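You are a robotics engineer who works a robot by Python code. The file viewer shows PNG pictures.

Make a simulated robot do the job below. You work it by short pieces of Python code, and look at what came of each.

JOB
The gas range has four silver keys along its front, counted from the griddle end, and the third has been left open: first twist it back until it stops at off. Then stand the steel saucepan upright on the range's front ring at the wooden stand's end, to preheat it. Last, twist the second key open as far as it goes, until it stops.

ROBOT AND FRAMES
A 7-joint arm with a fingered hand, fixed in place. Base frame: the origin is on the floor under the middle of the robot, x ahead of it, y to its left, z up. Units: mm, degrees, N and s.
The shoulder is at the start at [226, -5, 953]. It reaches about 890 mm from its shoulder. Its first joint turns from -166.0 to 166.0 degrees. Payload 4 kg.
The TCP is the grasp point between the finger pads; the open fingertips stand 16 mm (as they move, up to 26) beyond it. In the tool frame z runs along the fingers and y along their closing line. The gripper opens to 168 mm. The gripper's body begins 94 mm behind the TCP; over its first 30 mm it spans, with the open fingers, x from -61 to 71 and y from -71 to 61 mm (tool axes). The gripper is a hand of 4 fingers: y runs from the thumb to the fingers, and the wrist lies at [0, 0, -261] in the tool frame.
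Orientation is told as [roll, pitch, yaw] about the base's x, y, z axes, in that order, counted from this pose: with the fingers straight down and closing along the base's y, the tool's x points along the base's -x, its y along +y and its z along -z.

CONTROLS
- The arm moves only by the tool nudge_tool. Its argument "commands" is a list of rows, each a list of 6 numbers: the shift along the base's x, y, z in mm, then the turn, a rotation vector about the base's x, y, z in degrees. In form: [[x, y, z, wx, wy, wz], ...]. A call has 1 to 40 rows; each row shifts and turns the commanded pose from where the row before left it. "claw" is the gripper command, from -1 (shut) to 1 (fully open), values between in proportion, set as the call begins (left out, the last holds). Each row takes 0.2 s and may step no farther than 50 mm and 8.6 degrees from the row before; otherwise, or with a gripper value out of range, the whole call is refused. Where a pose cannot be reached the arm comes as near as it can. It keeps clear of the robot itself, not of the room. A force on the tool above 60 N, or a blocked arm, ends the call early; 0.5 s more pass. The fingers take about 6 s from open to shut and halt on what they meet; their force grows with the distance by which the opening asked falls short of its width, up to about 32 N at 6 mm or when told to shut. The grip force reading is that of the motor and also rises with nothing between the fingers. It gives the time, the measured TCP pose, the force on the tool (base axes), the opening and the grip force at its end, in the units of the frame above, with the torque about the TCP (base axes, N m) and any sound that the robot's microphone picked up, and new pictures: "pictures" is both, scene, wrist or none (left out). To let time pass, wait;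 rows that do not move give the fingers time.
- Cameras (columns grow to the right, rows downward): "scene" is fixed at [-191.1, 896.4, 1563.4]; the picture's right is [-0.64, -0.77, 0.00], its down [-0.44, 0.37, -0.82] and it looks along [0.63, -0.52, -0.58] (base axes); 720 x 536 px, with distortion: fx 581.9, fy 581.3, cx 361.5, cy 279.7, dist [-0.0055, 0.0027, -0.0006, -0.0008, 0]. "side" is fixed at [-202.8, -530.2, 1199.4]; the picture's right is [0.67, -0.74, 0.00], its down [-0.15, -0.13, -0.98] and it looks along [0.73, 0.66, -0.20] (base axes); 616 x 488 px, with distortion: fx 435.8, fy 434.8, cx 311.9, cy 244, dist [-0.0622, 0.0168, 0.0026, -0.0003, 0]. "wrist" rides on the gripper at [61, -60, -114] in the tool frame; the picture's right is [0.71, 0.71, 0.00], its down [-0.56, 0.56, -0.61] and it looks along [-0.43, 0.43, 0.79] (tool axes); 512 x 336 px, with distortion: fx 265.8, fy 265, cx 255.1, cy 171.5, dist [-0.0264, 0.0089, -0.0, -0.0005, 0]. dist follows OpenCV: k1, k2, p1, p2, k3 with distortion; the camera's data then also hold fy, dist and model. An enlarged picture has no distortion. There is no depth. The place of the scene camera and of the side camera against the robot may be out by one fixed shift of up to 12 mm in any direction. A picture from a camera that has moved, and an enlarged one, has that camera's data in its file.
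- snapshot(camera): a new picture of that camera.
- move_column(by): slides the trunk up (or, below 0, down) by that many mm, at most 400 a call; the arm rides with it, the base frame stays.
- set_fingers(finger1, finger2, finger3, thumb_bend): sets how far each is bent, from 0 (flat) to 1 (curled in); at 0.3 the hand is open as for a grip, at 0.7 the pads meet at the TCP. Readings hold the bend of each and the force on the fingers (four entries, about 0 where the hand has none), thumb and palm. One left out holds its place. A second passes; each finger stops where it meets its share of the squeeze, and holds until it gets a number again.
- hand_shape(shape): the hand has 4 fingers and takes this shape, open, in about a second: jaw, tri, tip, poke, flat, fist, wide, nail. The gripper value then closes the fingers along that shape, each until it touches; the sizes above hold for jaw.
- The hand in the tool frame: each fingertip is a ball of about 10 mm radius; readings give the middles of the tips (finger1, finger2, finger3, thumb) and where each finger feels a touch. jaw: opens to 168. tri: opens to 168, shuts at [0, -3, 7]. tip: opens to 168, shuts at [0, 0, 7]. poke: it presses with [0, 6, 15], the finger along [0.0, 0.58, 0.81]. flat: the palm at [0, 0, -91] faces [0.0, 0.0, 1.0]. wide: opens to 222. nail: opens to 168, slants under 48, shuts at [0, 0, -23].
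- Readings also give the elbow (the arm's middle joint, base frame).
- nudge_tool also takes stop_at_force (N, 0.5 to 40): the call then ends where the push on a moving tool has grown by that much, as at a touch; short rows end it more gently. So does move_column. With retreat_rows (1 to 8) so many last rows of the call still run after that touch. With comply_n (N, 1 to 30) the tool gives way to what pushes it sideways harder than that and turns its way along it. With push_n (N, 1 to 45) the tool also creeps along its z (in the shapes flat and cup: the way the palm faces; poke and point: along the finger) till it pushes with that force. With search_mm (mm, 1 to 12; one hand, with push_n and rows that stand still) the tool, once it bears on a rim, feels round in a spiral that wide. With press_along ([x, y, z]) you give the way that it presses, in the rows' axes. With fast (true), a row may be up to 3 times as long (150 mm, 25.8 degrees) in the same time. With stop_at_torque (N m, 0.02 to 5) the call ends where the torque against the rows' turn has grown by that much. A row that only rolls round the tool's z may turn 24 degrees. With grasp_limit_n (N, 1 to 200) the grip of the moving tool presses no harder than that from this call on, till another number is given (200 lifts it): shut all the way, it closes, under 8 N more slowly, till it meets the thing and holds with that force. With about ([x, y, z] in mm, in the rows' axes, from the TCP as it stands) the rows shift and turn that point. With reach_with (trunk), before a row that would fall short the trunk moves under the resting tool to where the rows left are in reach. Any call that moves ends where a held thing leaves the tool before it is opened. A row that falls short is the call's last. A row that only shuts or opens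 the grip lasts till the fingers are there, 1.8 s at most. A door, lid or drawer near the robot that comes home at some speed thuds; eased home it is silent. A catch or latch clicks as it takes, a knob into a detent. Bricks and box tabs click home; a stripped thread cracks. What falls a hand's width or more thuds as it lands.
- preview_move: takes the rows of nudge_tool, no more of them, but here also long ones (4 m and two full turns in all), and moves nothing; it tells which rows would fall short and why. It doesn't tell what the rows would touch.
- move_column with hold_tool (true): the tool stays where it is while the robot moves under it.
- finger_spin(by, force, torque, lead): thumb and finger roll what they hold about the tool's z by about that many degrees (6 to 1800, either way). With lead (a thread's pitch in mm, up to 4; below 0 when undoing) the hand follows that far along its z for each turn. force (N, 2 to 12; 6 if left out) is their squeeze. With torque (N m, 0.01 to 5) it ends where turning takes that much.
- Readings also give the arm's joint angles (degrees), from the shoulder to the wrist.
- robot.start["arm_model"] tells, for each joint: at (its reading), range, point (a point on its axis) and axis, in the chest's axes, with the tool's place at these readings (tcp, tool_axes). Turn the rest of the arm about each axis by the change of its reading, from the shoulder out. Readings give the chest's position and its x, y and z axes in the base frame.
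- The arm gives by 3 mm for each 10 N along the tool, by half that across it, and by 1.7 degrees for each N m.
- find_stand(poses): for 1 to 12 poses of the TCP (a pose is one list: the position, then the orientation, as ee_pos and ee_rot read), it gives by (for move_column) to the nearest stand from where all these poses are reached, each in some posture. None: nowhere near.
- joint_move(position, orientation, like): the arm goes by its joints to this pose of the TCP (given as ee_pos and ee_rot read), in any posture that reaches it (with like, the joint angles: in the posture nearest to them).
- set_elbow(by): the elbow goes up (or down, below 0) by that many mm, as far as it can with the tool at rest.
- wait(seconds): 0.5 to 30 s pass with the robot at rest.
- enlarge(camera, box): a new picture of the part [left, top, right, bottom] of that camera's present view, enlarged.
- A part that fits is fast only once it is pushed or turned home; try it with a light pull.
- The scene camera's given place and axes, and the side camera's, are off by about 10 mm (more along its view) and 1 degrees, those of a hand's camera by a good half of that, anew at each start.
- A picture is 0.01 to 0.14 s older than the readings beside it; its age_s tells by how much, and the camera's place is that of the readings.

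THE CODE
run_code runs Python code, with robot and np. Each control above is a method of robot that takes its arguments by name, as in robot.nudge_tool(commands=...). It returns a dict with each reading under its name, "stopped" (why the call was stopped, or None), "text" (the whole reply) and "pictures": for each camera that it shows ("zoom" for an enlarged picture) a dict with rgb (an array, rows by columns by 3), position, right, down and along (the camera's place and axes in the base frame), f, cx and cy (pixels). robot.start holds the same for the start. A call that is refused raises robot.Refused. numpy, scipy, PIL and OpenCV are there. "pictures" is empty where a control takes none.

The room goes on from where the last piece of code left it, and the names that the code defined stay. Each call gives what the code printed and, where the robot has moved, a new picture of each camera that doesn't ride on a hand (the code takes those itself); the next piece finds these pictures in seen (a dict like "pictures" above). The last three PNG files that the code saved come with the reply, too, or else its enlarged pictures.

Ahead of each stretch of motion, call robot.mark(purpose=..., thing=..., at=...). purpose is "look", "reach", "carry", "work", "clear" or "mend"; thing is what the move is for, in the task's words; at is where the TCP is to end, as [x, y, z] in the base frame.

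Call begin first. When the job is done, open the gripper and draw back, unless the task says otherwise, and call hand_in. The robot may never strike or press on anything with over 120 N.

Request:
begin()

```text
The code runs in /workdir/runs/start0.
clock: 0.0
ee_pos: [506.7, 100.5, 1151.4]
ee_rot: [-0.1, -0.1, 0.0]
force: [0.0, -0.1, 0.1]
wrist_torque: [-0.02, -0.05, 0.04]
opening: 167.9
grip_force: 0.0
shape: jaw
bend: [0.3, 0.3, 0.3, 0.3]
finger forces: [0.0, 0.1, 0.0, 0.0, 0.0, 0.0]
fingertips: [[92.9, 0.1, 7.1], [1.0, 93.2, 6.8], [-93.4, 0.2, 7.4], [-0.1, -93.3, 7.0]]
joint angles: [1.8, -22.5, 0.0, 73.2, 0.1, 106.8, -69.4]
elbow: [261.4, 10.7, 1297.6]
trunk travel left (down, up): [-517.0, 73.0]
chest position: [-0.4, -0.1, 1033.0]
chest axes: [[1.0, 0.0, 0.0], [0.0, 1.0, -0.0001], [0.0, 0.0001, 1.0]]
at 0 s; pictures: scene, side
```

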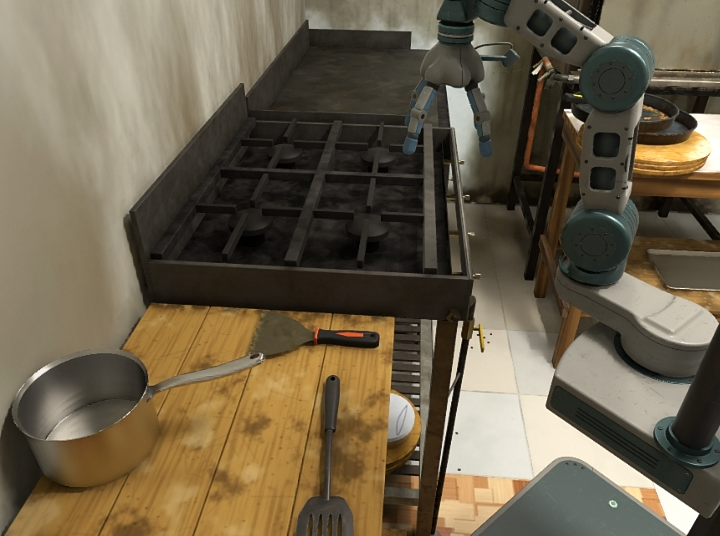

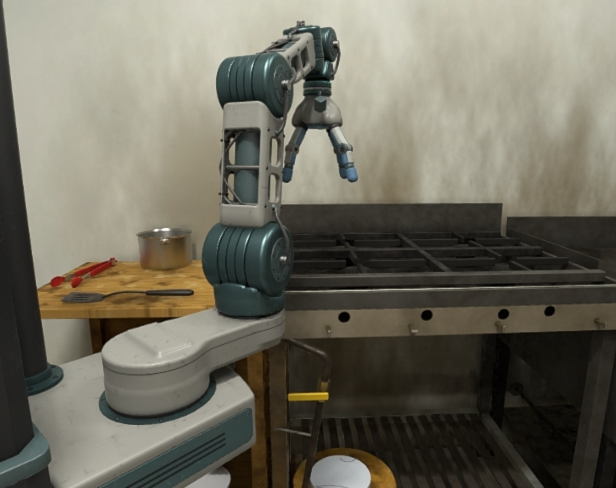

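```python
import json
print({k:(v if k not in('pictures',) else list(v)) for k,v in robot.start.items()})
from PIL import Image
def save(p,name): Image.fromarray(np.asarray(p['rgb']).astype('uint8')).save(name)
Z={}
def zoom(cam,box,name):
    r=robot.enlarge(camera=cam,box=box); p=r['pictures']['zoom']; Z[name]=p; save(p,name+'.png'); print(name,p['rgb'].shape,{k:v for k,v in p.items() if k!='rgb'}); return p
zoom('side',[300,280,616,380],'s_keys')
zoom('scene',[400,130,540,360],'c_keys')
r=robot.snapshot(camera='wrist'); w0=r['pictures']['wrist']; save(w0,'w0.png'); print({k:v for k,v in w0.items() if k!='rgb'})
```

```text
{'stopped': None, 'text': 'clock: 0.0\nee_pos: [506.7, 100.5, 1151.4]\nee_rot: [-0.1, -0.1, 0.0]\nforce: [0.0, -0.1, 0.1]\nwrist_torque: [-0.02, -0.05, 0.04]\nopening: 167.9\ngrip_force: 0.0\nshape: jaw\nbend: [0.3, 0.3, 0.3, 0.3]\nfinger forces: [0.0, 0.1, 0.0, 0.0, 0.0, 0.0]\nfingertips: [[92.9, 0.1, 7.1], [1.0, 93.2, 6.8], [-93.4, 0.2, 7.4], [-0.1, -93.3, 7.0]]\njoint angles: [1.8, -22.5, 0.0, 73.2, 0.1, 106.8, -69.4]\nelbow: [261.4, 10.7, 1297.6]\ntrunk travel left (down, up): [-517.0, 73.0]\nchest position: [-0.4, -0.1, 1033.0]\nchest axes: [[1.0, 0.0, 0.0], [0.0, 1.0, -0.0001], [0.0, 0.0001, 1.0]]', 'clock': 0.0, 'ee_pos': [506.7, 100.5, 1151.4], 'ee_rot': [-0.1, -0.1, 0.0], 'force': [0.0, -0.1, 0.1], 'wrist_torque': [-0.02, -0.05, 0.04], 'opening': 167.9, 'grip_force': 0.0, 'shape': 'jaw', 'bend': [0.3, 0.3, 0.3, 0.3], 'finger forces': [0.0, 0.1, 0.0, 0.0, 0.0, 0.0], 'fingertips': [[92.9, 0.1, 7.1], [1.0, 93.2, 6.8], [-93.4, 0.2, 7.4], [-0.1, -93.3, 7.0]], 'joint angles': [1.8, -22.5, 0.0, 73.2, 0.1, 106.8, -69.4], 'elbow': [261.4, 10.7, 1297.6], 'trunk travel left (down, up)': [-517.0, 73.0], 'chest position': [-0.4, -0.1, 1033.0], 'chest axes':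 [[1.0, 0.0, 0.0], [0.0, 1.0, -0.0001], [0.0, 0.0001, 1.0]], 'pictures': ['scene', 'wrist', 'side'], 'arm_model': {'at': [1.78, -22.45, 0.03, 73.16, 0.07, 106.82, -69.41], 'range': [[-164.0, 164.0], [-135.0, 135.0], [-84.0, 118.0], [2.0, 147.0], [-84.0, 84.0], [-115.0, 115.0], [-172.0, 172.0]], 'point': [[60.0, -0.1, -159.7], [225.9, -5.2, -79.7], [225.9, -5.2, 0.1], [259.6, 7.5, 262.3], [439.3, 75.3, 357.9], [506.4, 100.5, 379.6], [506.4, 100.5, 309.6]], 'axis': [[0.0, 0.0001, -1.0], [0.0, 0.0001, -1.0], [-0.353, 0.9356, 0.0001], [-0.353, 0.9356, 0.0001], [0.2707, 0.1022, -0.9572], [-0.3518, 0.9361, 0.0004], [-0.0002, 0.0004, -1.0]], 'slides': [False, False, False, False, False, False, False], 'tcp': [506.4, 100.6, 118.8], 'tool_axes': [[-1.0, -0.0001, 0.0002], [-0.0001, 1.0, 0.0004], [-0.0002, 0.0004, -1.0]]}}
s_keys (488, 616, 3) {'position': array([-202.8, -530.2, 1199.4]), 'right': array([ 0.6691, -0.7432,  0.    ]), 'down': array([-0.1479, -0.1331, -0.98  ]), 'along': array([ 0.7283,  0.6557, -0.199 ]), 'f': 824.0, 'cx': 22.4, 'cy': 77.4, 'age_s': 0.045}
c_keys (540, 720, 3) {'position': array([-191.1,  896.4, 1563.4]), 'right': array([-0.6386, -0.7695,  0.    ]), 'down': array([-0.4435,  0.368 , -0.8172]), 'along': array([ 0.6289, -0.5219, -0.5763]), 'f': 1363.8, 'cx': 105.2, 'cy': 351.3, 'age_s': 0.048}
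{'position': array([ 444.8,   41. , 1266.6]), 'right': array([-0.7083,  0.7059, -0.0013]), 'down': array([0.5571, 0.5601, 0.6131]), 'along': array([ 0.4335,  0.4335, -0.79  ]), 'f': 265.8, 'cx': 255.1, 'cy': 171.5, 'fy': 265.0, 'dist': array([-0.0264,  0.0089, -0.    , -0.0005,  0.    ]), 'model': 'radial', 'age_s': 0.02}
at 0 s; pictures: s_keys.png, c_keys.png, w0.png
```

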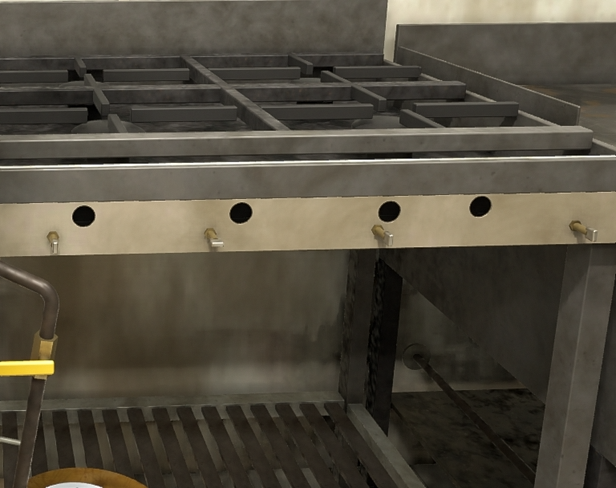

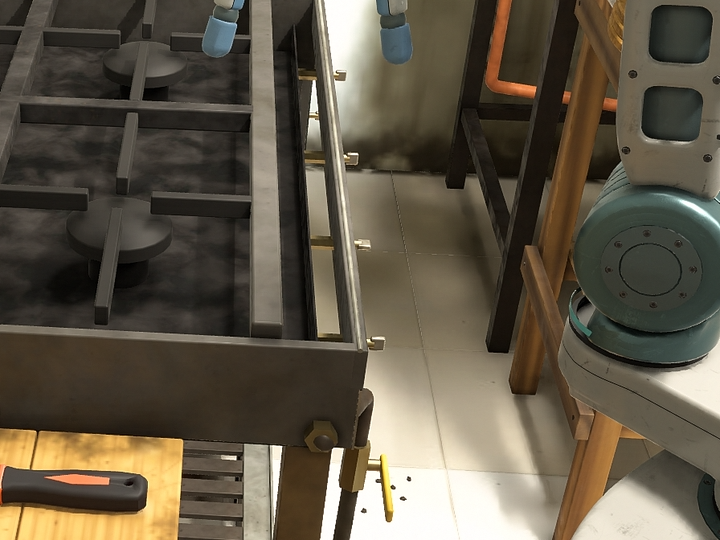

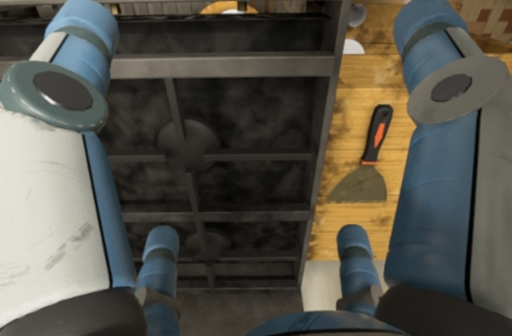

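```python
import cv2
from scipy.spatial.transform import Rotation as Rot
S0=robot.start['pictures']
for c in S0: print(c,{k:v for k,v in S0[c].items() if k!='rgb'})
def ray(p,u,v):
    f=p['f']; fy=p.get('fy',f)
    if p.get('dist') is not None:
        K=np.array([[f,0,p['cx']],[0,fy,p['cy']],[0,0,1.]])
        x,y=cv2.undistortPoints(np.array([[[u,v]]],float),K,np.array(p['dist'],float))[0,0]
    else: x=(u-p['cx'])/f; y=(v-p['cy'])/fy
    d=np.array(p['right'])*x+np.array(p['down'])*y+np.array(p['along'])
    return np.array(p['position'],float),d/np.linalg.norm(d)
def proj(p,X):
    X=np.atleast_2d(np.array(X,float))-np.array(p['position'])
    c=np.stack([X@np.array(p['right']),X@np.array(p['down']),X@np.array(p['along'])],1)
    f=p['f']; fy=p.get('fy',f)
    K=np.array([[f,0,p['cx']],[0,fy,p['cy']],[0,0,1.]])
    d=np.array(p['dist'],float) if p.get('dist') is not None else np.zeros(5)
    return cv2.projectPoints(c,np.zeros(3),np.zeros(3),K,d)[0][:,0]
def tri(*obs):
    A=np.zeros((3,3));b=np.zeros(3);rs=[]
    for p,u,v in obs:
        o,d=ray(p,u,v);M=np.eye(3)-np.outer(d,d);A+=M;b+=M@o;rs.append((o,M))
    X=np.linalg.solve(A,b)
    return X,[round(float(np.linalg.norm(M@(X-o))),1) for o,M in rs]
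def onz(p,u,v,z):
    o,d=ray(p,u,v);return o+d*(z-o[2])/d[2]
np.set_printoptions(precision=1,suppress=True,linewidth=150)
def zoomq(cam,box,name):
    r=robot.enlarge(camera=cam,box=box); p=r['pictures']['zoom']; Z[name]=p; return p
sk=[(329,330),(414,329),(503,327),(600,323)]
ck=[(477,276),(471,234),(466,197),(462,162)]
ims=[];ims2=[]
for i,(u,v) in enumerate(sk):
    p=zoomq('side',[u-25,v-20,u+25,v+20] if u<590 else [566,v-20,616,v+20],'sk%d'%(4-i)); ims.append(p['rgb']); print(p['rgb'].shape,p['f'],p['cx'],p['cy'])
for i,(u,v) in enumerate(ck):
    p=zoomq('scene',[u-24,v-18,u+24,v+18],'ck%d'%(4-i)); ims2.append(p['rgb']); print(p['rgb'].shape,p['f'],p['cx'],p['cy'])
Image.fromarray(np.vstack([np.hstack(ims[:2]),np.hstack(ims[2:])])).save('a.png')
Image.fromarray(np.vstack([np.hstack(ims2[:2]),np.hstack(ims2[2:])])).save('b.png')
```

```text
scene {'position': array([-191.1,  896.4, 1563.4]), 'right': array([-0.6386, -0.7695,  0.    ]), 'down': array([-0.4435,  0.368 , -0.8172]), 'along': array([ 0.6289, -0.5219, -0.5763]), 'f': 581.9, 'cx': 361.5, 'cy': 279.7, 'fy': 581.3, 'dist': array([-0.0055,  0.0027, -0.0006, -0.0008,  0.    ]), 'model': 'radial', 'age_s': 0.048}
wrist {'position': array([ 444.8,   41. , 1266.6]), 'right': array([-0.7083,  0.7059, -0.0013]), 'down': array([0.5571, 0.5601, 0.6131]), 'along': array([ 0.4335,  0.4335, -0.79  ]), 'f': 265.8, 'cx': 255.1, 'cy': 171.5, 'fy': 265.0, 'dist': array([-0.0264,  0.0089, -0.    , -0.0005,  0.    ]), 'model': 'radial', 'age_s': 0.02}
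side {'position': array([-202.8, -530.2, 1199.4]), 'right': array([ 0.6691, -0.7432,  0.    ]), 'down': array([-0.1479, -0.1331, -0.98  ]), 'along': array([ 0.7283,  0.6557, -0.199 ]), 'f': 435.8, 'cx': 311.9, 'cy': 244.0, 'fy': 434.8, 'dist': array([-0.0622,  0.0168,  0.0026, -0.0003,  0.    ]), 'model': 'radial', 'age_s': 0.045}
(488, 616, 3) 5269.7 100.6 -800.2
(488, 616, 3) 5225.5 -923.5 -782.2
(488, 616, 3) 5153.0 -1983.2 -750.4
(488, 616, 3) 4981.8 -2966.0 -679.3
(540, 720, 3) 8715.1 -1371.1 325.1
(540, 720, 3) 8705.1 -1278.9 954.6
(540, 720, 3) 8705.1 -1205.0 1508.4
(540, 720, 3) 8715.1 -1146.6 2034.8
at 0 s; pictures: a.png, b.png
```

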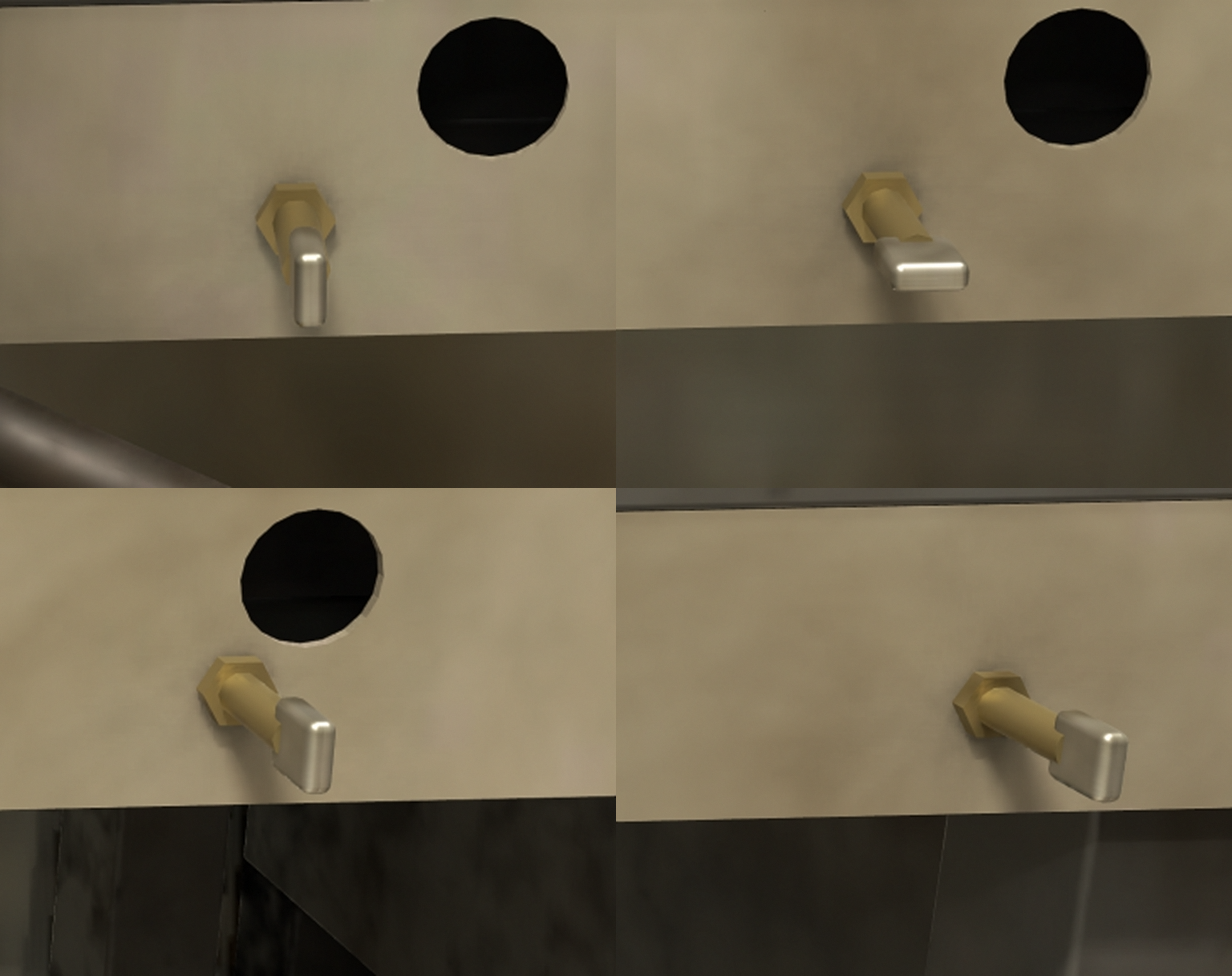

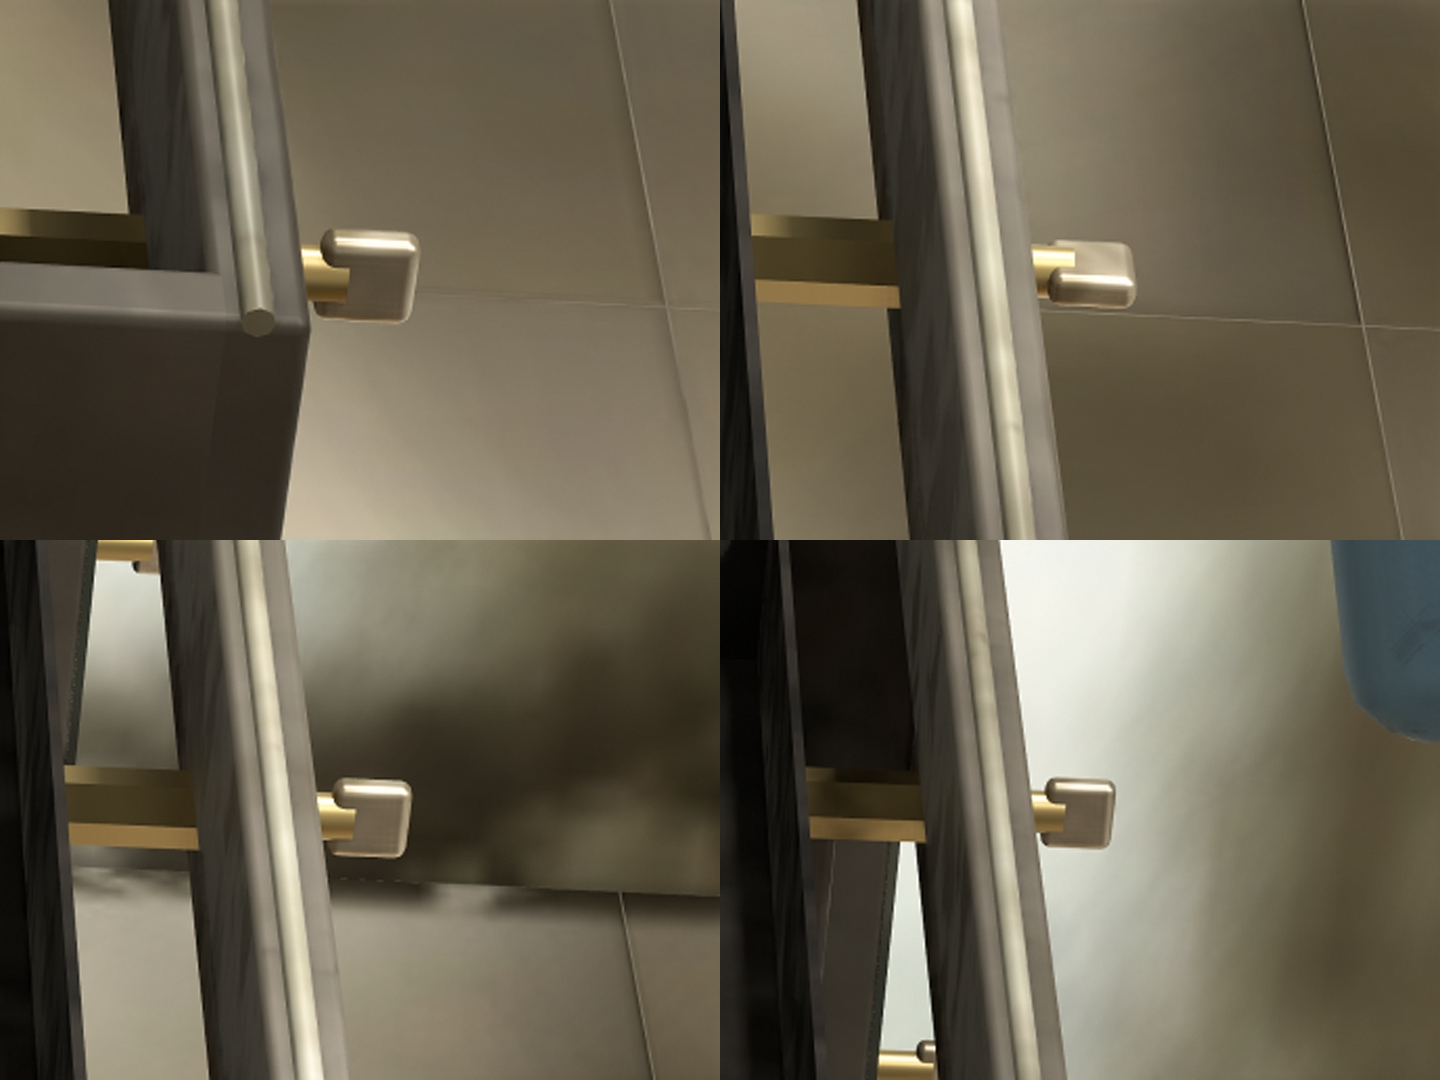

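```python
obs={4:((311,290),(412,277)),3:((316,275),(414,275)),2:((319,270),(408,280)),1:((494,279),(393,275))}
KP={}
for k,(a,b) in obs.items():
    X,e=tri((Z['sk%d'%k],*a),(Z['ck%d'%k],*b));KP[k]=X;print(k,X,e)
d=KP[1]-KP[4];print(d,np.degrees(np.arctan2(d[1],d[0])))
R0=np.diag([-1.,1,-1])
def Rof(rot): return Rot.from_euler('xyz',rot,degrees=True).as_matrix()@R0
def rotof(R): return Rot.from_matrix(R@R0.T).as_euler('xyz',degrees=True)
def tips(r): return np.array(r['ee_pos'])+np.array(r['fingertips'])@Rof(r['ee_rot']).T
T=tips(robot.start);print(T)
def mark_img(p,pts,name,col=(255,0,0),rad=None):
    im=np.ascontiguousarray(p['rgb']).copy()
    for X in np.atleast_2d(pts):
        u,v=proj(p,X)[0]
        rr=3 if rad is None else rad*p['f']/((X-p['position'])@p['along'])
        cv2.circle(im,(int(round(u*16)),int(round(v*16))),int(rr*16),col,1,cv2.LINE_AA,4)
    if name: Image.fromarray(im).save(name)
    return im
p=zoomq('side',[265,110,375,198],'s_h');mark_img(p,T,'a.png',rad=10)
p=zoomq('scene',[385,70,515,168],'c_h');mark_img(p,T,'b.png',rad=10)
```

```text
4 [456.6  17.3 829.4] [3.9, 3.9]
3 [ 586.5 -111.6  829.5] [3.8, 3.8]
2 [ 728.1 -251.5  828.7] [3.8, 3.8]
1 [ 899.4 -421.1  828. ] [4.5, 4.5]
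[ 442.7 -438.5   -1.4] -44.721882921768575
[[ 413.8  100.6 1144.1]
 [ 505.7  193.7 1144.4]
 [ 600.1  100.7 1144.2]
 [ 506.8    7.2 1144.6]]
at 0 s; pictures: a.png, b.png
```

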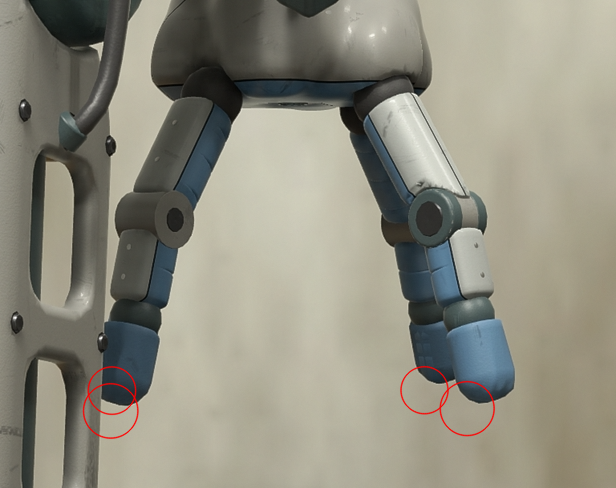

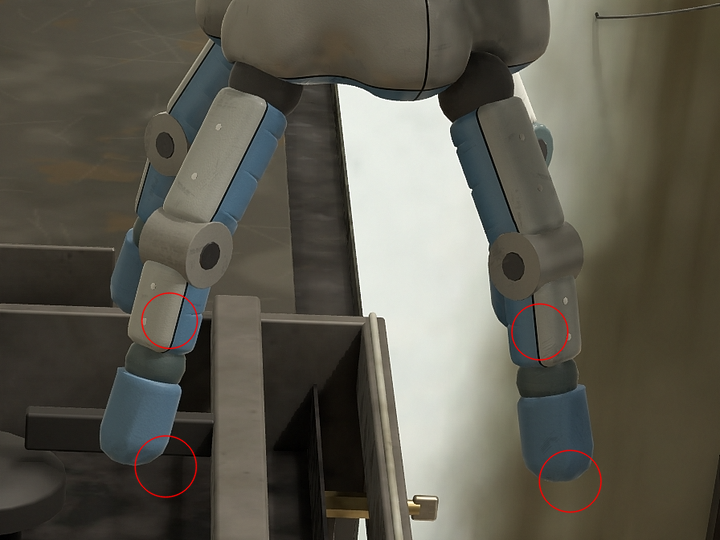

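```python
save(zoomq('scene',[0,310,280,520],'c_pan'),'a.png')
save(zoomq('side',[110,205,230,300],'s_pan'),'b.png')
save(zoomq('scene',[270,150,490,315],'c_ring'),'c.png')
```

```text
at 0 s; pictures: a.png, b.png, c.png
```

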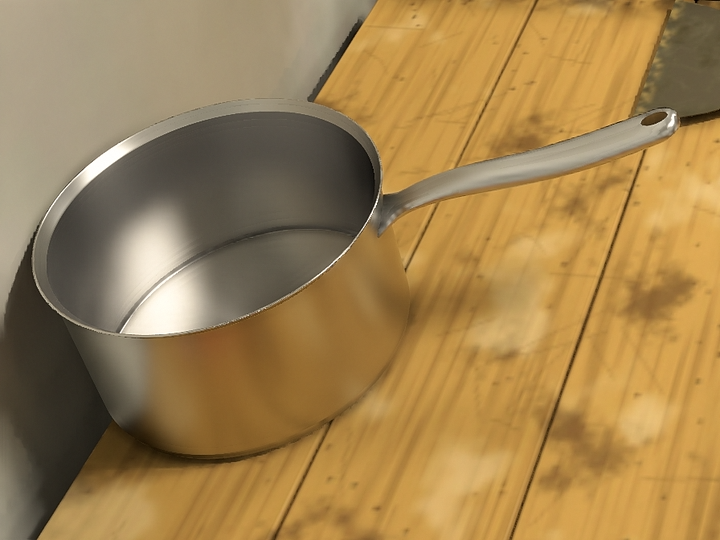

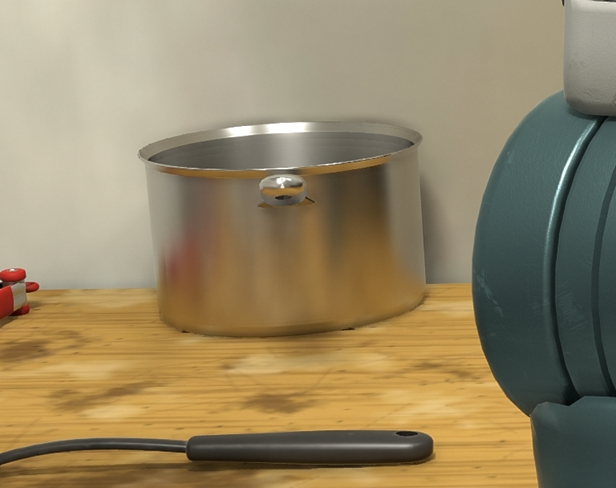

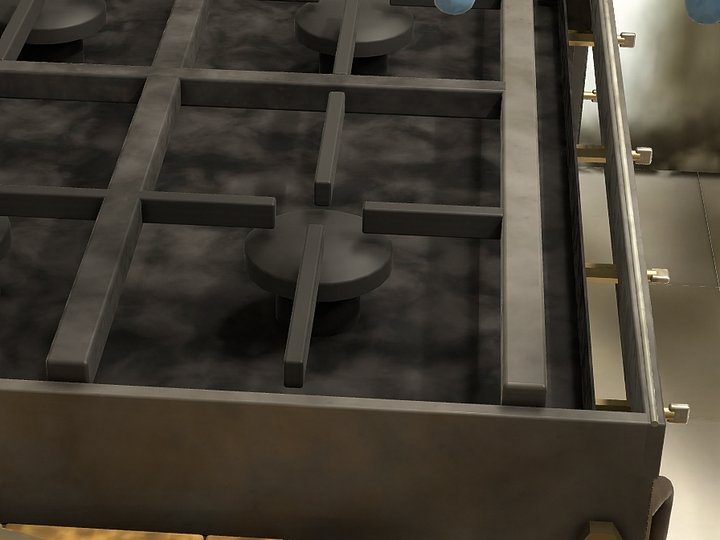

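```python
def up(p,name,s=2):
    im=Image.fromarray(p['rgb']); im.resize((im.width*s,im.height*s),Image.BICUBIC).save(name)
def gam(p,g=0.6):
    q=dict(p); q['rgb']=(255*(p['rgb']/255.)**g).astype('uint8'); return q
up(gam(zoomq('wrist',[100,0,420,210],'w_a')),'a.png')
up(gam(zoomq('wrist',[110,170,400,336],'w_b')),'b.png')
up(gam(zoomq('side',[280,200,460,340],'s_ring')),'c.png')
```

```text
at 0 s; pictures: a.png, b.png, c.png
```

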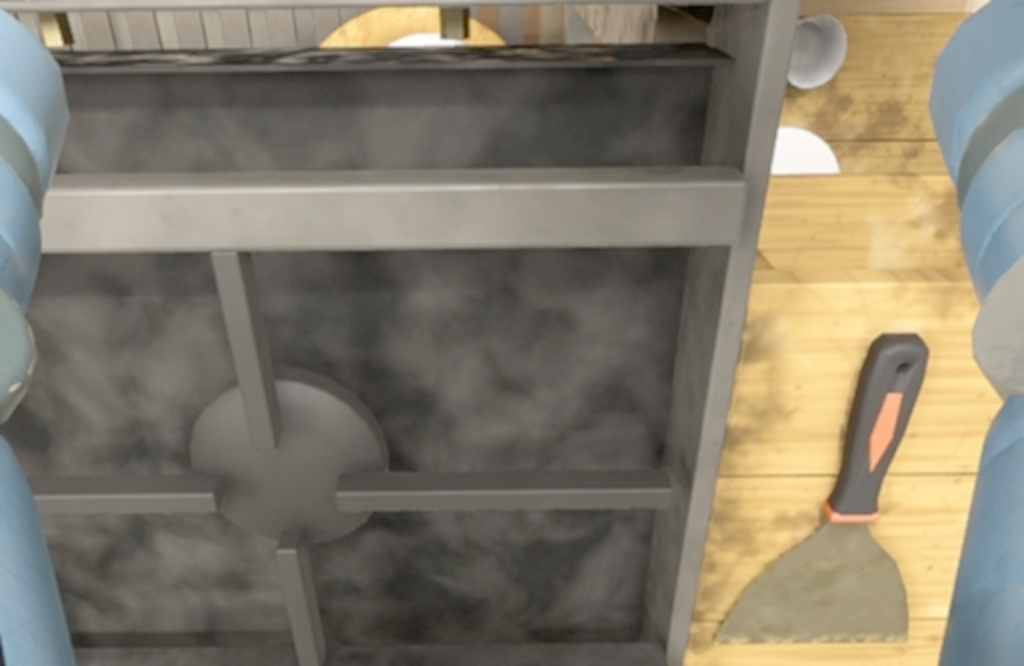

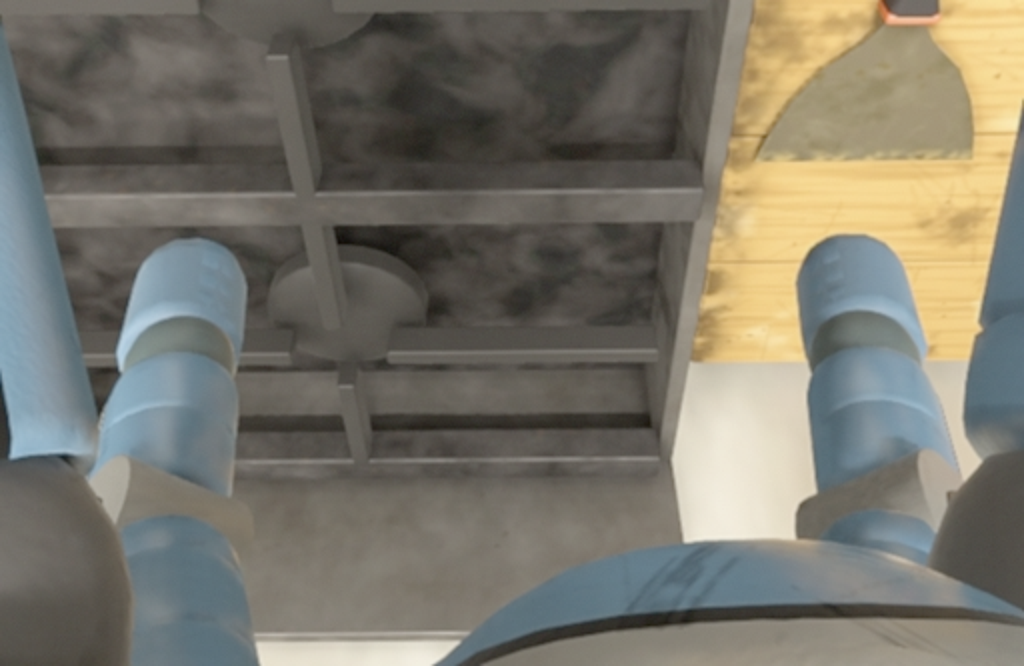

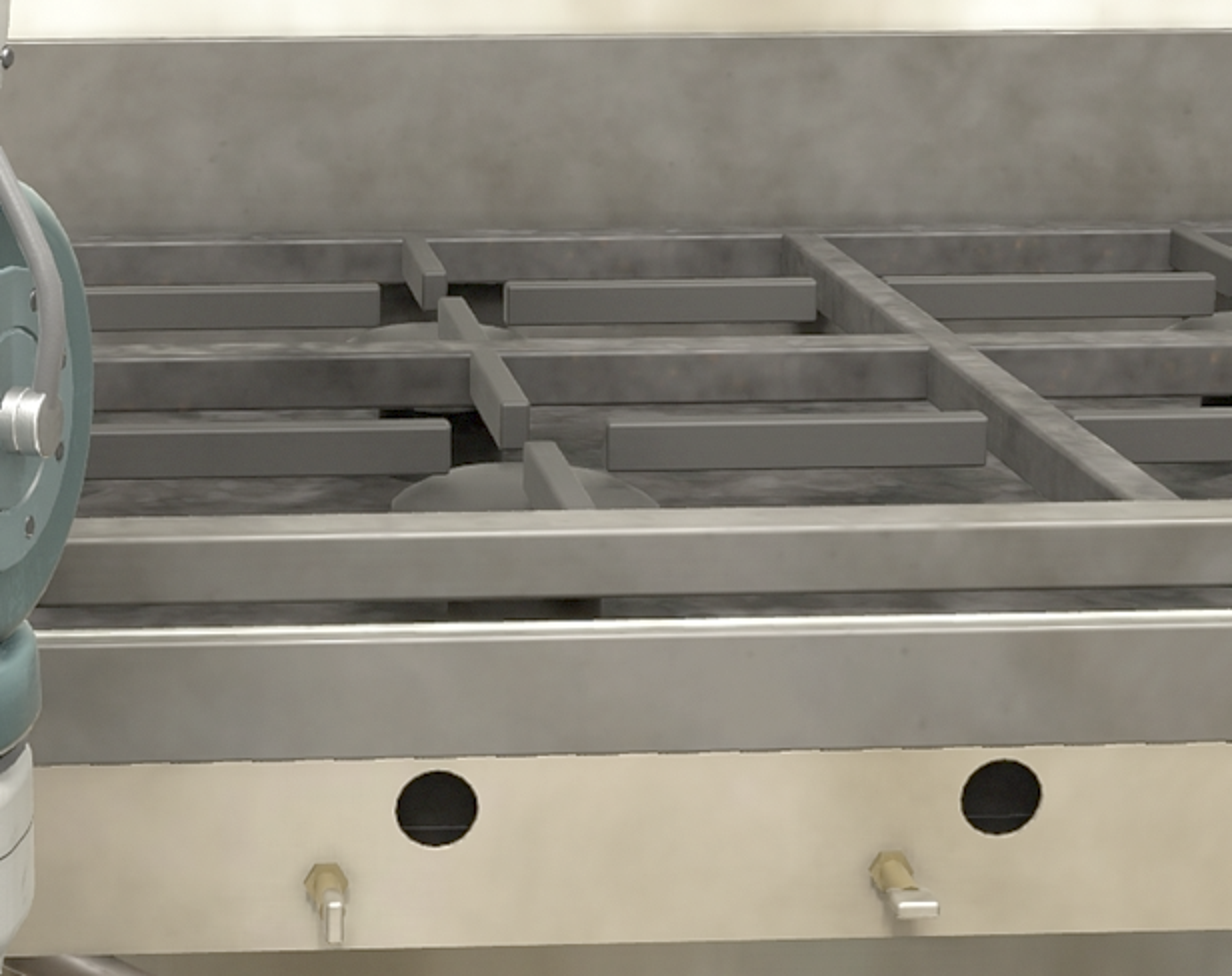

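```python
up(gam(zoomq('scene',[180,140,480,365],'c_b')),'a.png')
im=mark_img(w0,T,None,rad=12); Image.fromarray(im).resize((1536,1008),Image.BICUBIC).save('b.png')
a=gam(zoomq('scene',[220,10,340,100],'c_back'))['rgb']; b=gam(zoomq('side',[470,185,550,248],'s_back'))['rgb']
c=gam(zoomq('scene',[230,330,350,420],'c_sp'))['rgb']; d=gam(zoomq('side',[536,240,616,303],'s_end'))['rgb']
M=np.zeros((1080,1336,3),'uint8');M[:540,:720]=a;M[:488,720:]=b;M[540:,:720]=c;M[540:1028,720:]=d
Image.fromarray(M).save('c.png')
```

```text
at 0 s; pictures: a.png, b.png, c.png
```

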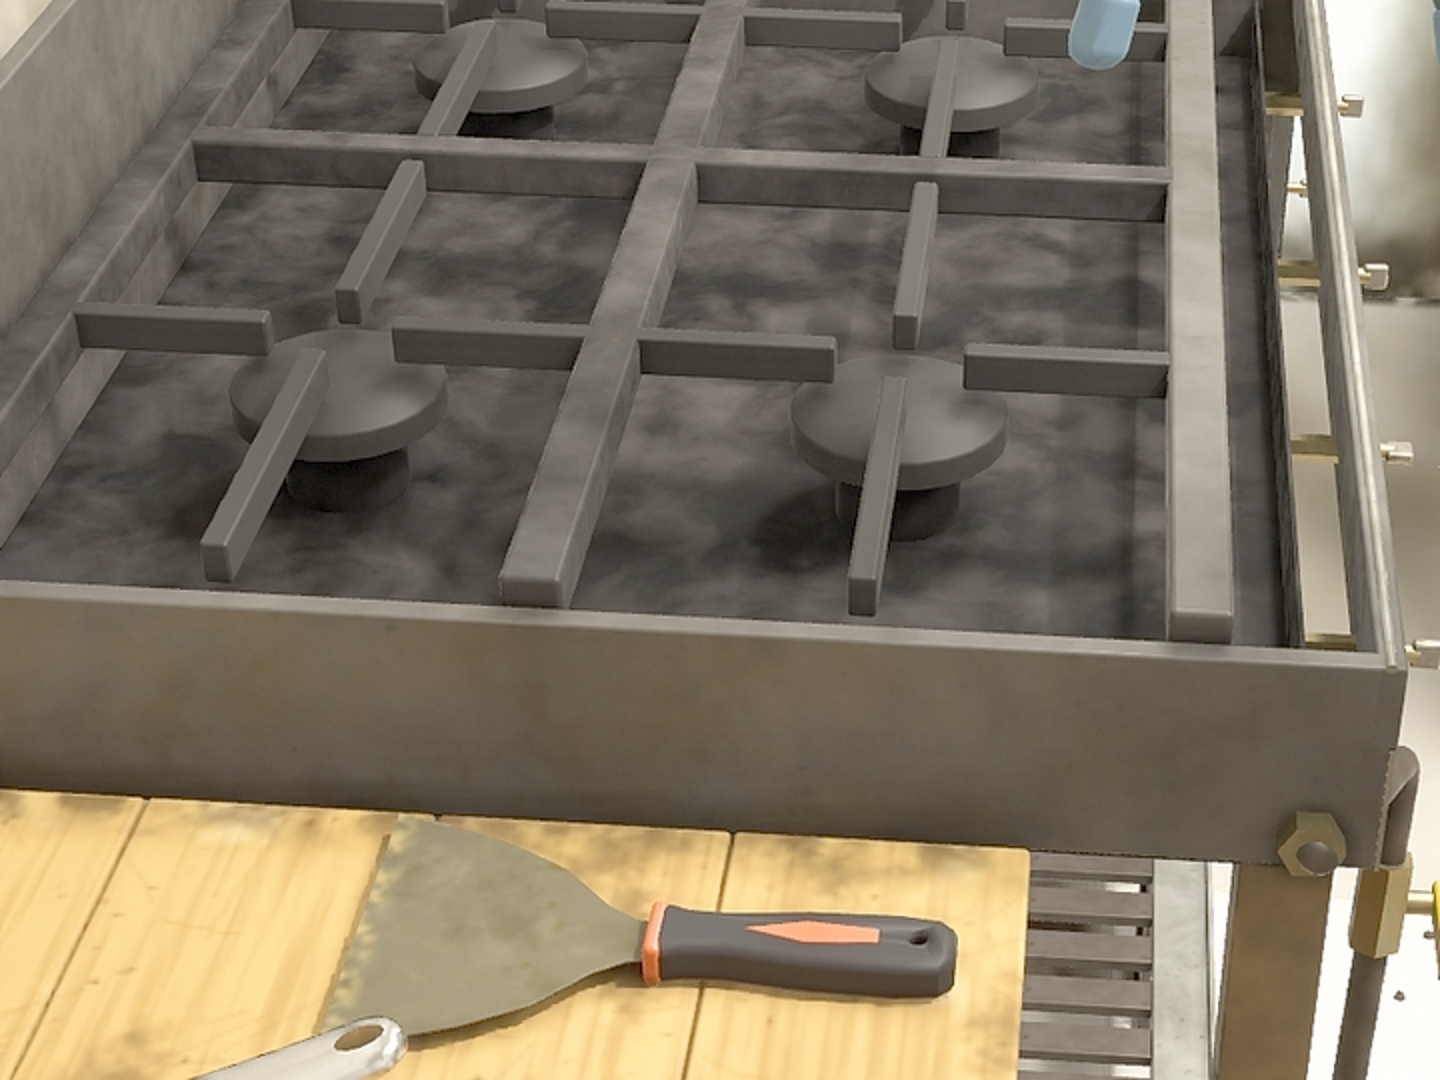

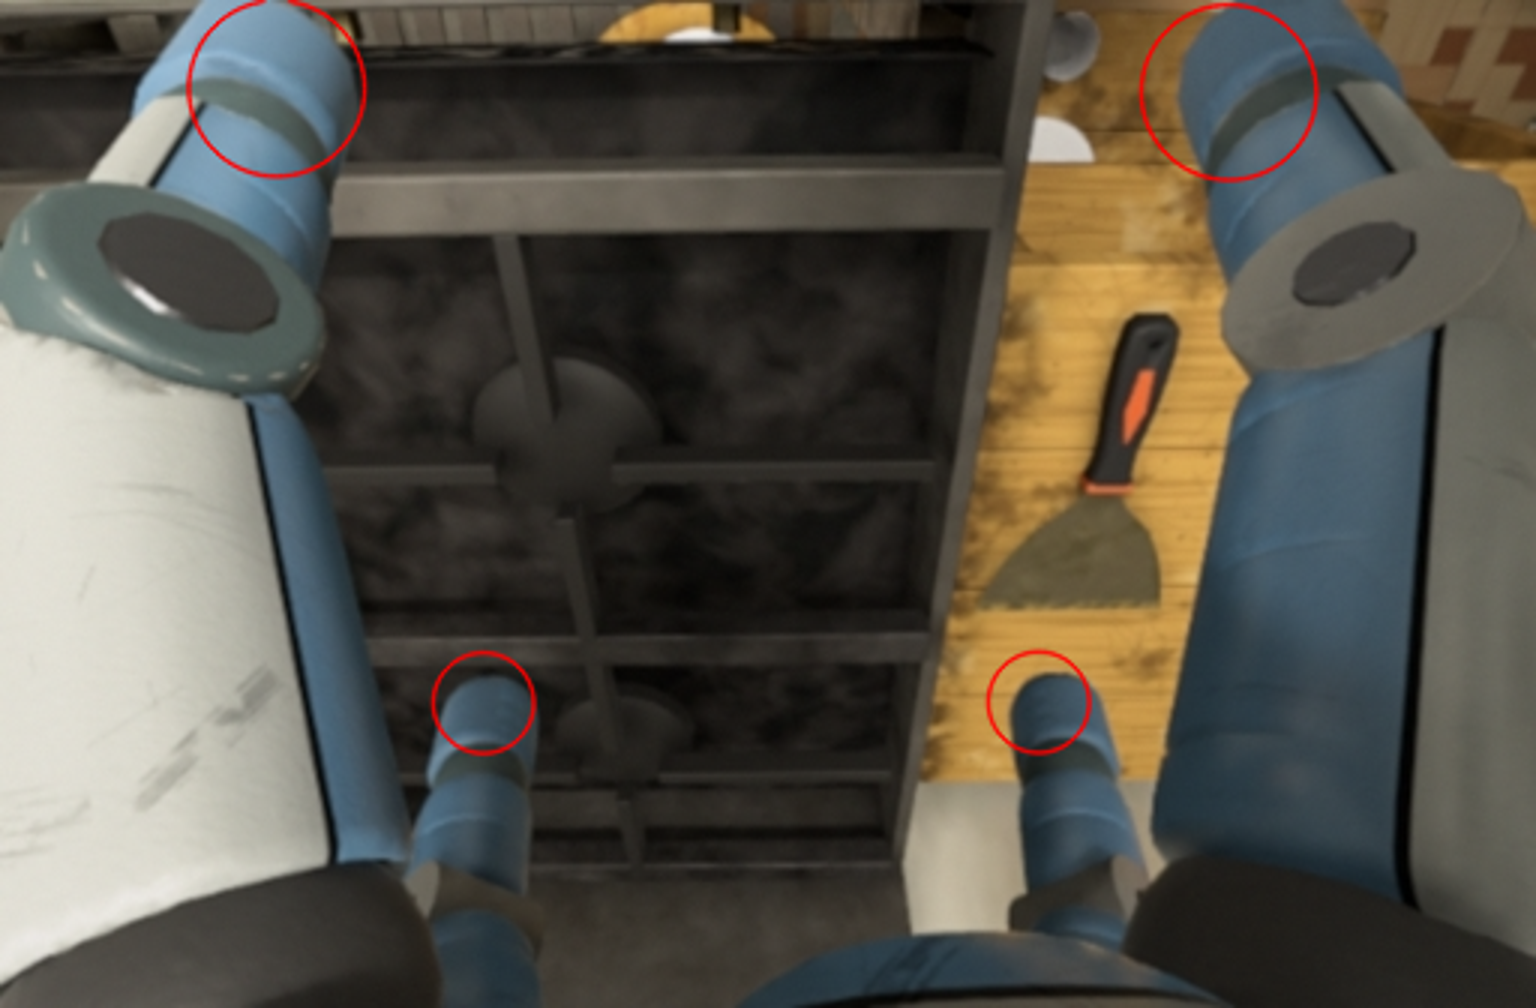

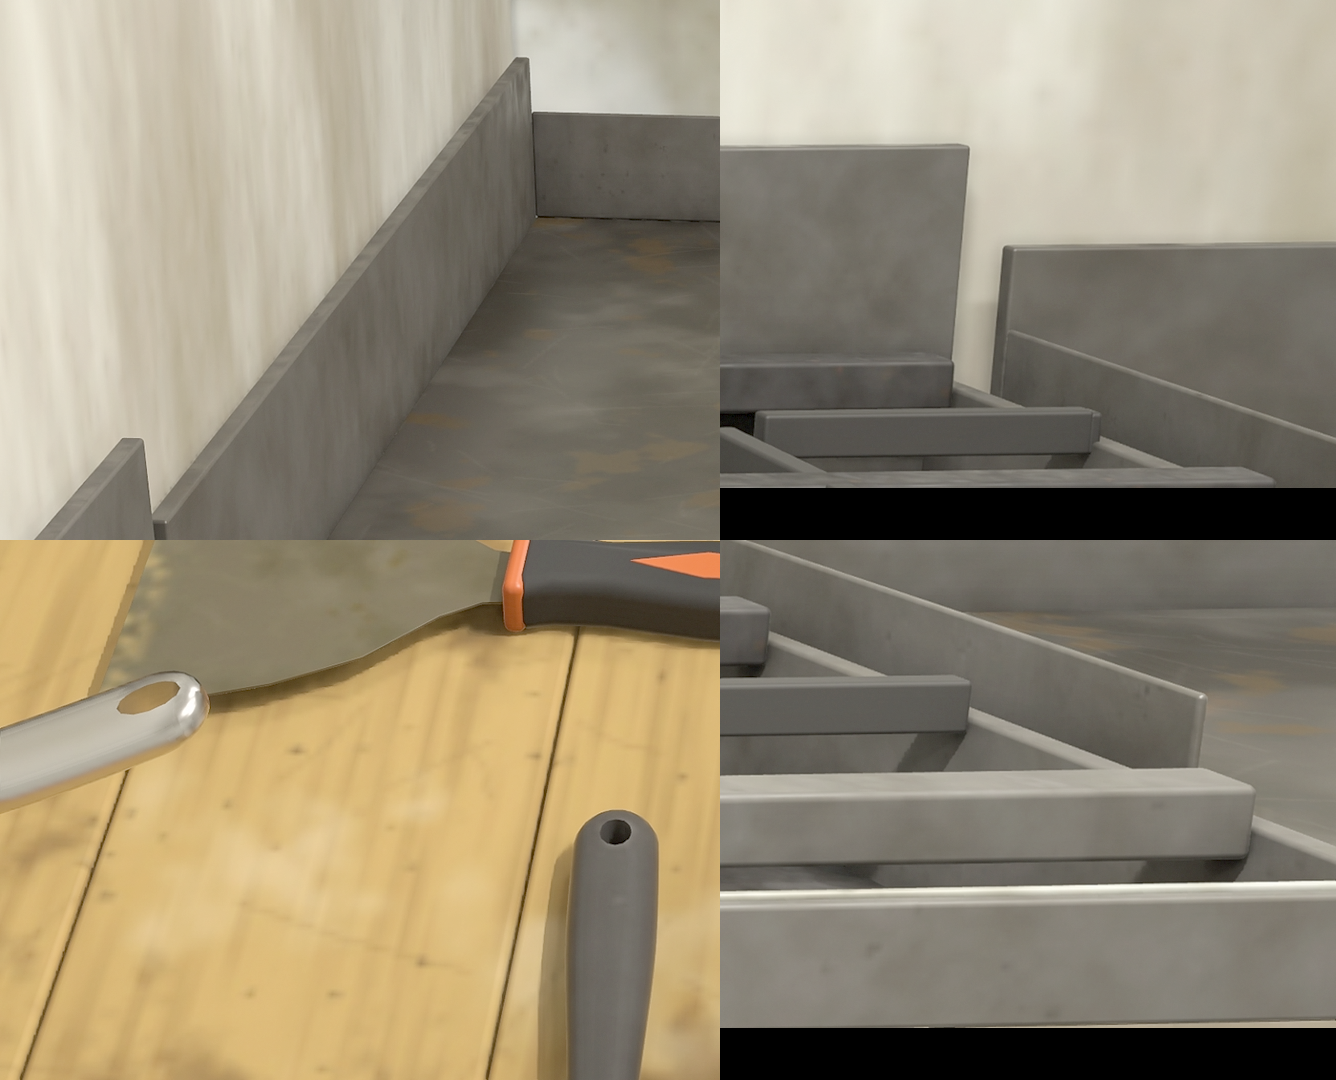

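```python
from scipy.optimize import least_squares
Z['w0']=w0
TOOL={}  # tool pose for each wrist picture
for n in ['w0','w_a','w_b']: TOOL[n]=(np.array(robot.start['ee_pos']),Rof(robot.start['ee_rot']))
def camof(n): return {'s':'side','c':'scene','w':'wrist'}[n[0]]
def h(n,u,v,s=2): return (n,(u+.5)/s-.5,(v+.5)/s-.5)
OBS={
'Ff':[h('c_b',966,350),h('w_a',263,448),h('s_ring',540,442)],
'Fb':[h('c_b',835,345),h('w_a',287,548),h('s_ring',515,404)],
'Fg':[h('c_b',905,316),h('w_a',215,503),h('s_ring',608,420)],
'Fs':[h('c_b',895,378),h('w_a',337,501),h('s_ring',449,423)],
'Fgo':[h('c_b',926,183),h('s_ring',984,415)],
'Fso':[h('c_b',862,578),h('w_a',671,497)],
'Bf':[h('c_b',394,324),h('s_ring',451,298),h('w_b',331,327)],
'Bb':[h('c_b',267,317),h('s_ring',435,274),h('w_b',347,385)],
'Bg':[h('c_b',346,290),h('s_ring',507,285),h('w_b',291,358)],
'Bs':[h('c_b',313,350),h('s_ring',378,286),h('w_b',388,357)],
'Bgo':[h('c_b',412,161),h('s_ring',814,281)],
'Bso':[h('c_b',214,544),h('w_b',657,354)],
'sh':[h('c_b',918,939),h('w_a',903,368)],
'sd':[h('c_b',745,928),h('w_a',871,473)],
'bs':[('c_back',143,440),('s_back',248,147)],
'gs':[('c_back',165,522),('s_back',293,248)],
'sp':[('c_sp',615,291),('s_pan',406,434)],
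}
for k,(a,b) in obs.items(): OBS['k%d'%k]=[('sk%d'%k,*a),('ck%d'%k,*b)]
# known points: (picture,u,v,X,sigma mm)
KN=[('s_h',486,374,T[3],2),('s_h',127,378,T[0],2),('s_h',439,356,T[2],2.5),
    ('c_h',135,430,T[1],2),('c_h',556,445,T[0],2),('c_h',141,282,T[2],3),('c_h',524,297,T[3],3),
    (*h('w_b',192,292),T[2],2),(*h('w_b',850,287),T[1],2),(*h('w0',268,80,3),T[3],2),(*h('w0',1266,78,3),T[0],2)]
CI={'scene':0,'side':1,'wrist':2}
def fix(n,c,p=None,tool=None):
    p=Z[n] if p is None else p
    i=CI[camof(n)]; dp=c[6*i:6*i+3]; dr=c[6*i+3:6*i+6]
    A=np.stack([p['right'],p['down'],p['along']],1)
    q=dict(p); q['position']=p['position']+A@dp
    B=A@Rot.from_rotvec(np.radians(dr)).as_matrix()
    q['right'],q['down'],q['along']=B.T
    return q
def perr(q,u,v,X):
    o,d=ray(q,u,v); e=(X-o); e=e-d*(e@d)
    a=np.cross(d,q['down']);a/=np.linalg.norm(a);b=np.cross(d,a)
    return np.array([e@a,e@b])
EXTRA=[]
def bundle():
    names=list(OBS); X0=np.array([tri(*[(Z[n],u,v) for n,u,v in OBS[k]])[0] for k in names])
    def res(x):
        c=x[:18];P=dict(zip(names,x[18:].reshape(-1,3)));r=[]
        Q={}
        def g(n):
            if n not in Q: Q[n]=fix(n,c)
            return Q[n]
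        for k in names:
            for n,u,v in OBS[k]: r+=list(perr(g(n),u,v,P[k])/(0.4 if k[0]=='k' else 0.8))
        for n,u,v,X,s in KN: r+=list(perr(g(n),u,v,X)/s)
        zs=np.array([P[k][2] for k in names if k[0] in 'FB']); r+=list((zs-zs.mean())/0.5)
        zs=np.array([P['k%d'%k][2] for k in (1,2,3,4)]); r+=list((zs-zs.mean())/0.3)
        r+=list(c/np.array([10,10,15,.8,.8,.8]*2+[4,4,6,.5,.5,.5]))
        for f in EXTRA: r+=list(f(P))
        return np.array(r)
    s=least_squares(res,np.r_[np.zeros(18),X0.ravel()])
    cov=np.linalg.inv(s.jac.T@s.jac); sd=np.sqrt(np.diag(cov))
    print('cost',2*s.cost,len(s.fun)-len(s.x)); print(np.round(s.x[:18].reshape(3,6),2).tolist())
    return s.x[:18],dict(zip(names,s.x[18:].reshape(-1,3))),dict(zip(names,sd[18:].reshape(-1,3))),s
CAL,P,SD,sol=bundle()
for k in P: print(k,P[k],SD[k],[np.round(perr(fix(n,CAL),u,v,P[k]),1).tolist() for n,u,v in OBS[k]])
for n,u,v,X,s in KN: print(n,perr(fix(n,CAL),u,v,X))
```

```text
cost 20.245701348610698 75
[[4.4, 10.35, 24.06, 0.21, 0.36, -0.15], [1.76, 9.19, 0.73, -0.22, -0.55, 0.11], [-1.92, -1.32, 4.78, 0.37, -0.15, 0.47]]
Ff [672.3 106.3 916.4] [2.  1.4 2. ] [[-0.1, 0.4], [-0.6, -0.1], [-0.4, -0.1]]
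Fb [714.8 150.6 916.3] [2.2 1.6 2. ] [[-0.2, 0.3], [-0.0, -0.3], [0.2, -0.1]]
Fg [716.1 107.  916.5] [2.3 1.5 2. ] [[0.3, 0.3], [0.1, 0.3], [0.2, -0.3]]
Fs [672.2 150.3 916.5] [2.  1.5 2. ] [[0.1, -0.0], [0.3, 0.1], [0.2, -0.1]]
Fgo [820.5   3.2 916.5] [3.1 2.  2. ] [[0.0, -0.2], [-0.1, -0.0]]
Fso [552.2 269.3 916.4] [1.6 1.8 2. ] [[-0.2, -0.1], [0.0, -0.3]]
Bf [864.2 299.  916.3] [3.4 2.7 2. ] [[-0.1, 0.7], [-0.4, -0.3], [-0.7, -0.1]]
Bb [906.5 343.2 916.4] [3.8 3.  2. ] [[0.0, -0.3], [0.5, 0.3], [0.7, 0.1]]
Bg [907.2 299.5 916.5] [3.7 2.8 2. ] [[0.1, -0.1], [0.1, 0.2], [0.2, 0.3]]
Bs [864.  343.1 916.5] [3.4 2.9 2. ] [[-0.1, -0.3], [-0.1, -0.0], [0.0, -0.2]]
Bgo [1012.3  195.7  916.5] [4.5 2.8 2. ] [[-0.0, -0.3], [-0.1, 0.2]]
Bso [743.1 461.7 916.5] [2.9 3.3 2. ] [[-0.1, -0.3], [0.1, -0.2]]
sh [431.6 341.5 841.4] [1.9 2.3 2.8] [[0.0, 0.0], [-0.0, 0.0]]
sd [478.9 389.4 842.1] [2.  2.6 2.8] [[0.4, 0.3], [-0.1, 0.5]]
bs [1411.8   11.1 1016.7] [7.8 4.2 1.9] [[-0.0, 0.0], [0.0, -0.0]]
gs [1431.7   -7.5  966.8] [8.1 4.3 2.1] [[0.0, 0.2], [0.1, -0.2]]
sp [392.6 461.3 836.4] [2.3 3.1 2.6] [[-0.1, -0.3], [-0.2, 0.2]]
k4 [446.2  15.3 823.2] [1.5 1.2 2.5] [[0.0, -0.0], [0.0, 0.1]]
k3 [ 574.2 -112.2  823.3] [2.  1.8 2.5] [[-0.0, -0.2], [0.1, -0.0]]
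k2 [ 712.9 -250.   823.2] [3.1 2.8 2.6] [[-0.0, 0.2], [-0.0, -0.1]]
k1 [ 880.  -416.3  823.2] [4.7 4.1 2.6] [[0.0, 0.0], [-0.0, 0.0]]
s_h [0.6 0.5]
s_h [-0.1  0.7]
s_h [-1.3 -0.7]
c_h [-1.6 -0.3]
c_h [ 1.  -0.6]
c_h [-1.4 -1.7]
c_h [ 0.7 -0.8]
w_b [0.9 0.5]
w_b [-0.4  0.6]
w0 [-0.2 -1.1]
w0 [ 0.6 -0.7]
at 0 s; pictures: none, as the robot has not moved
```

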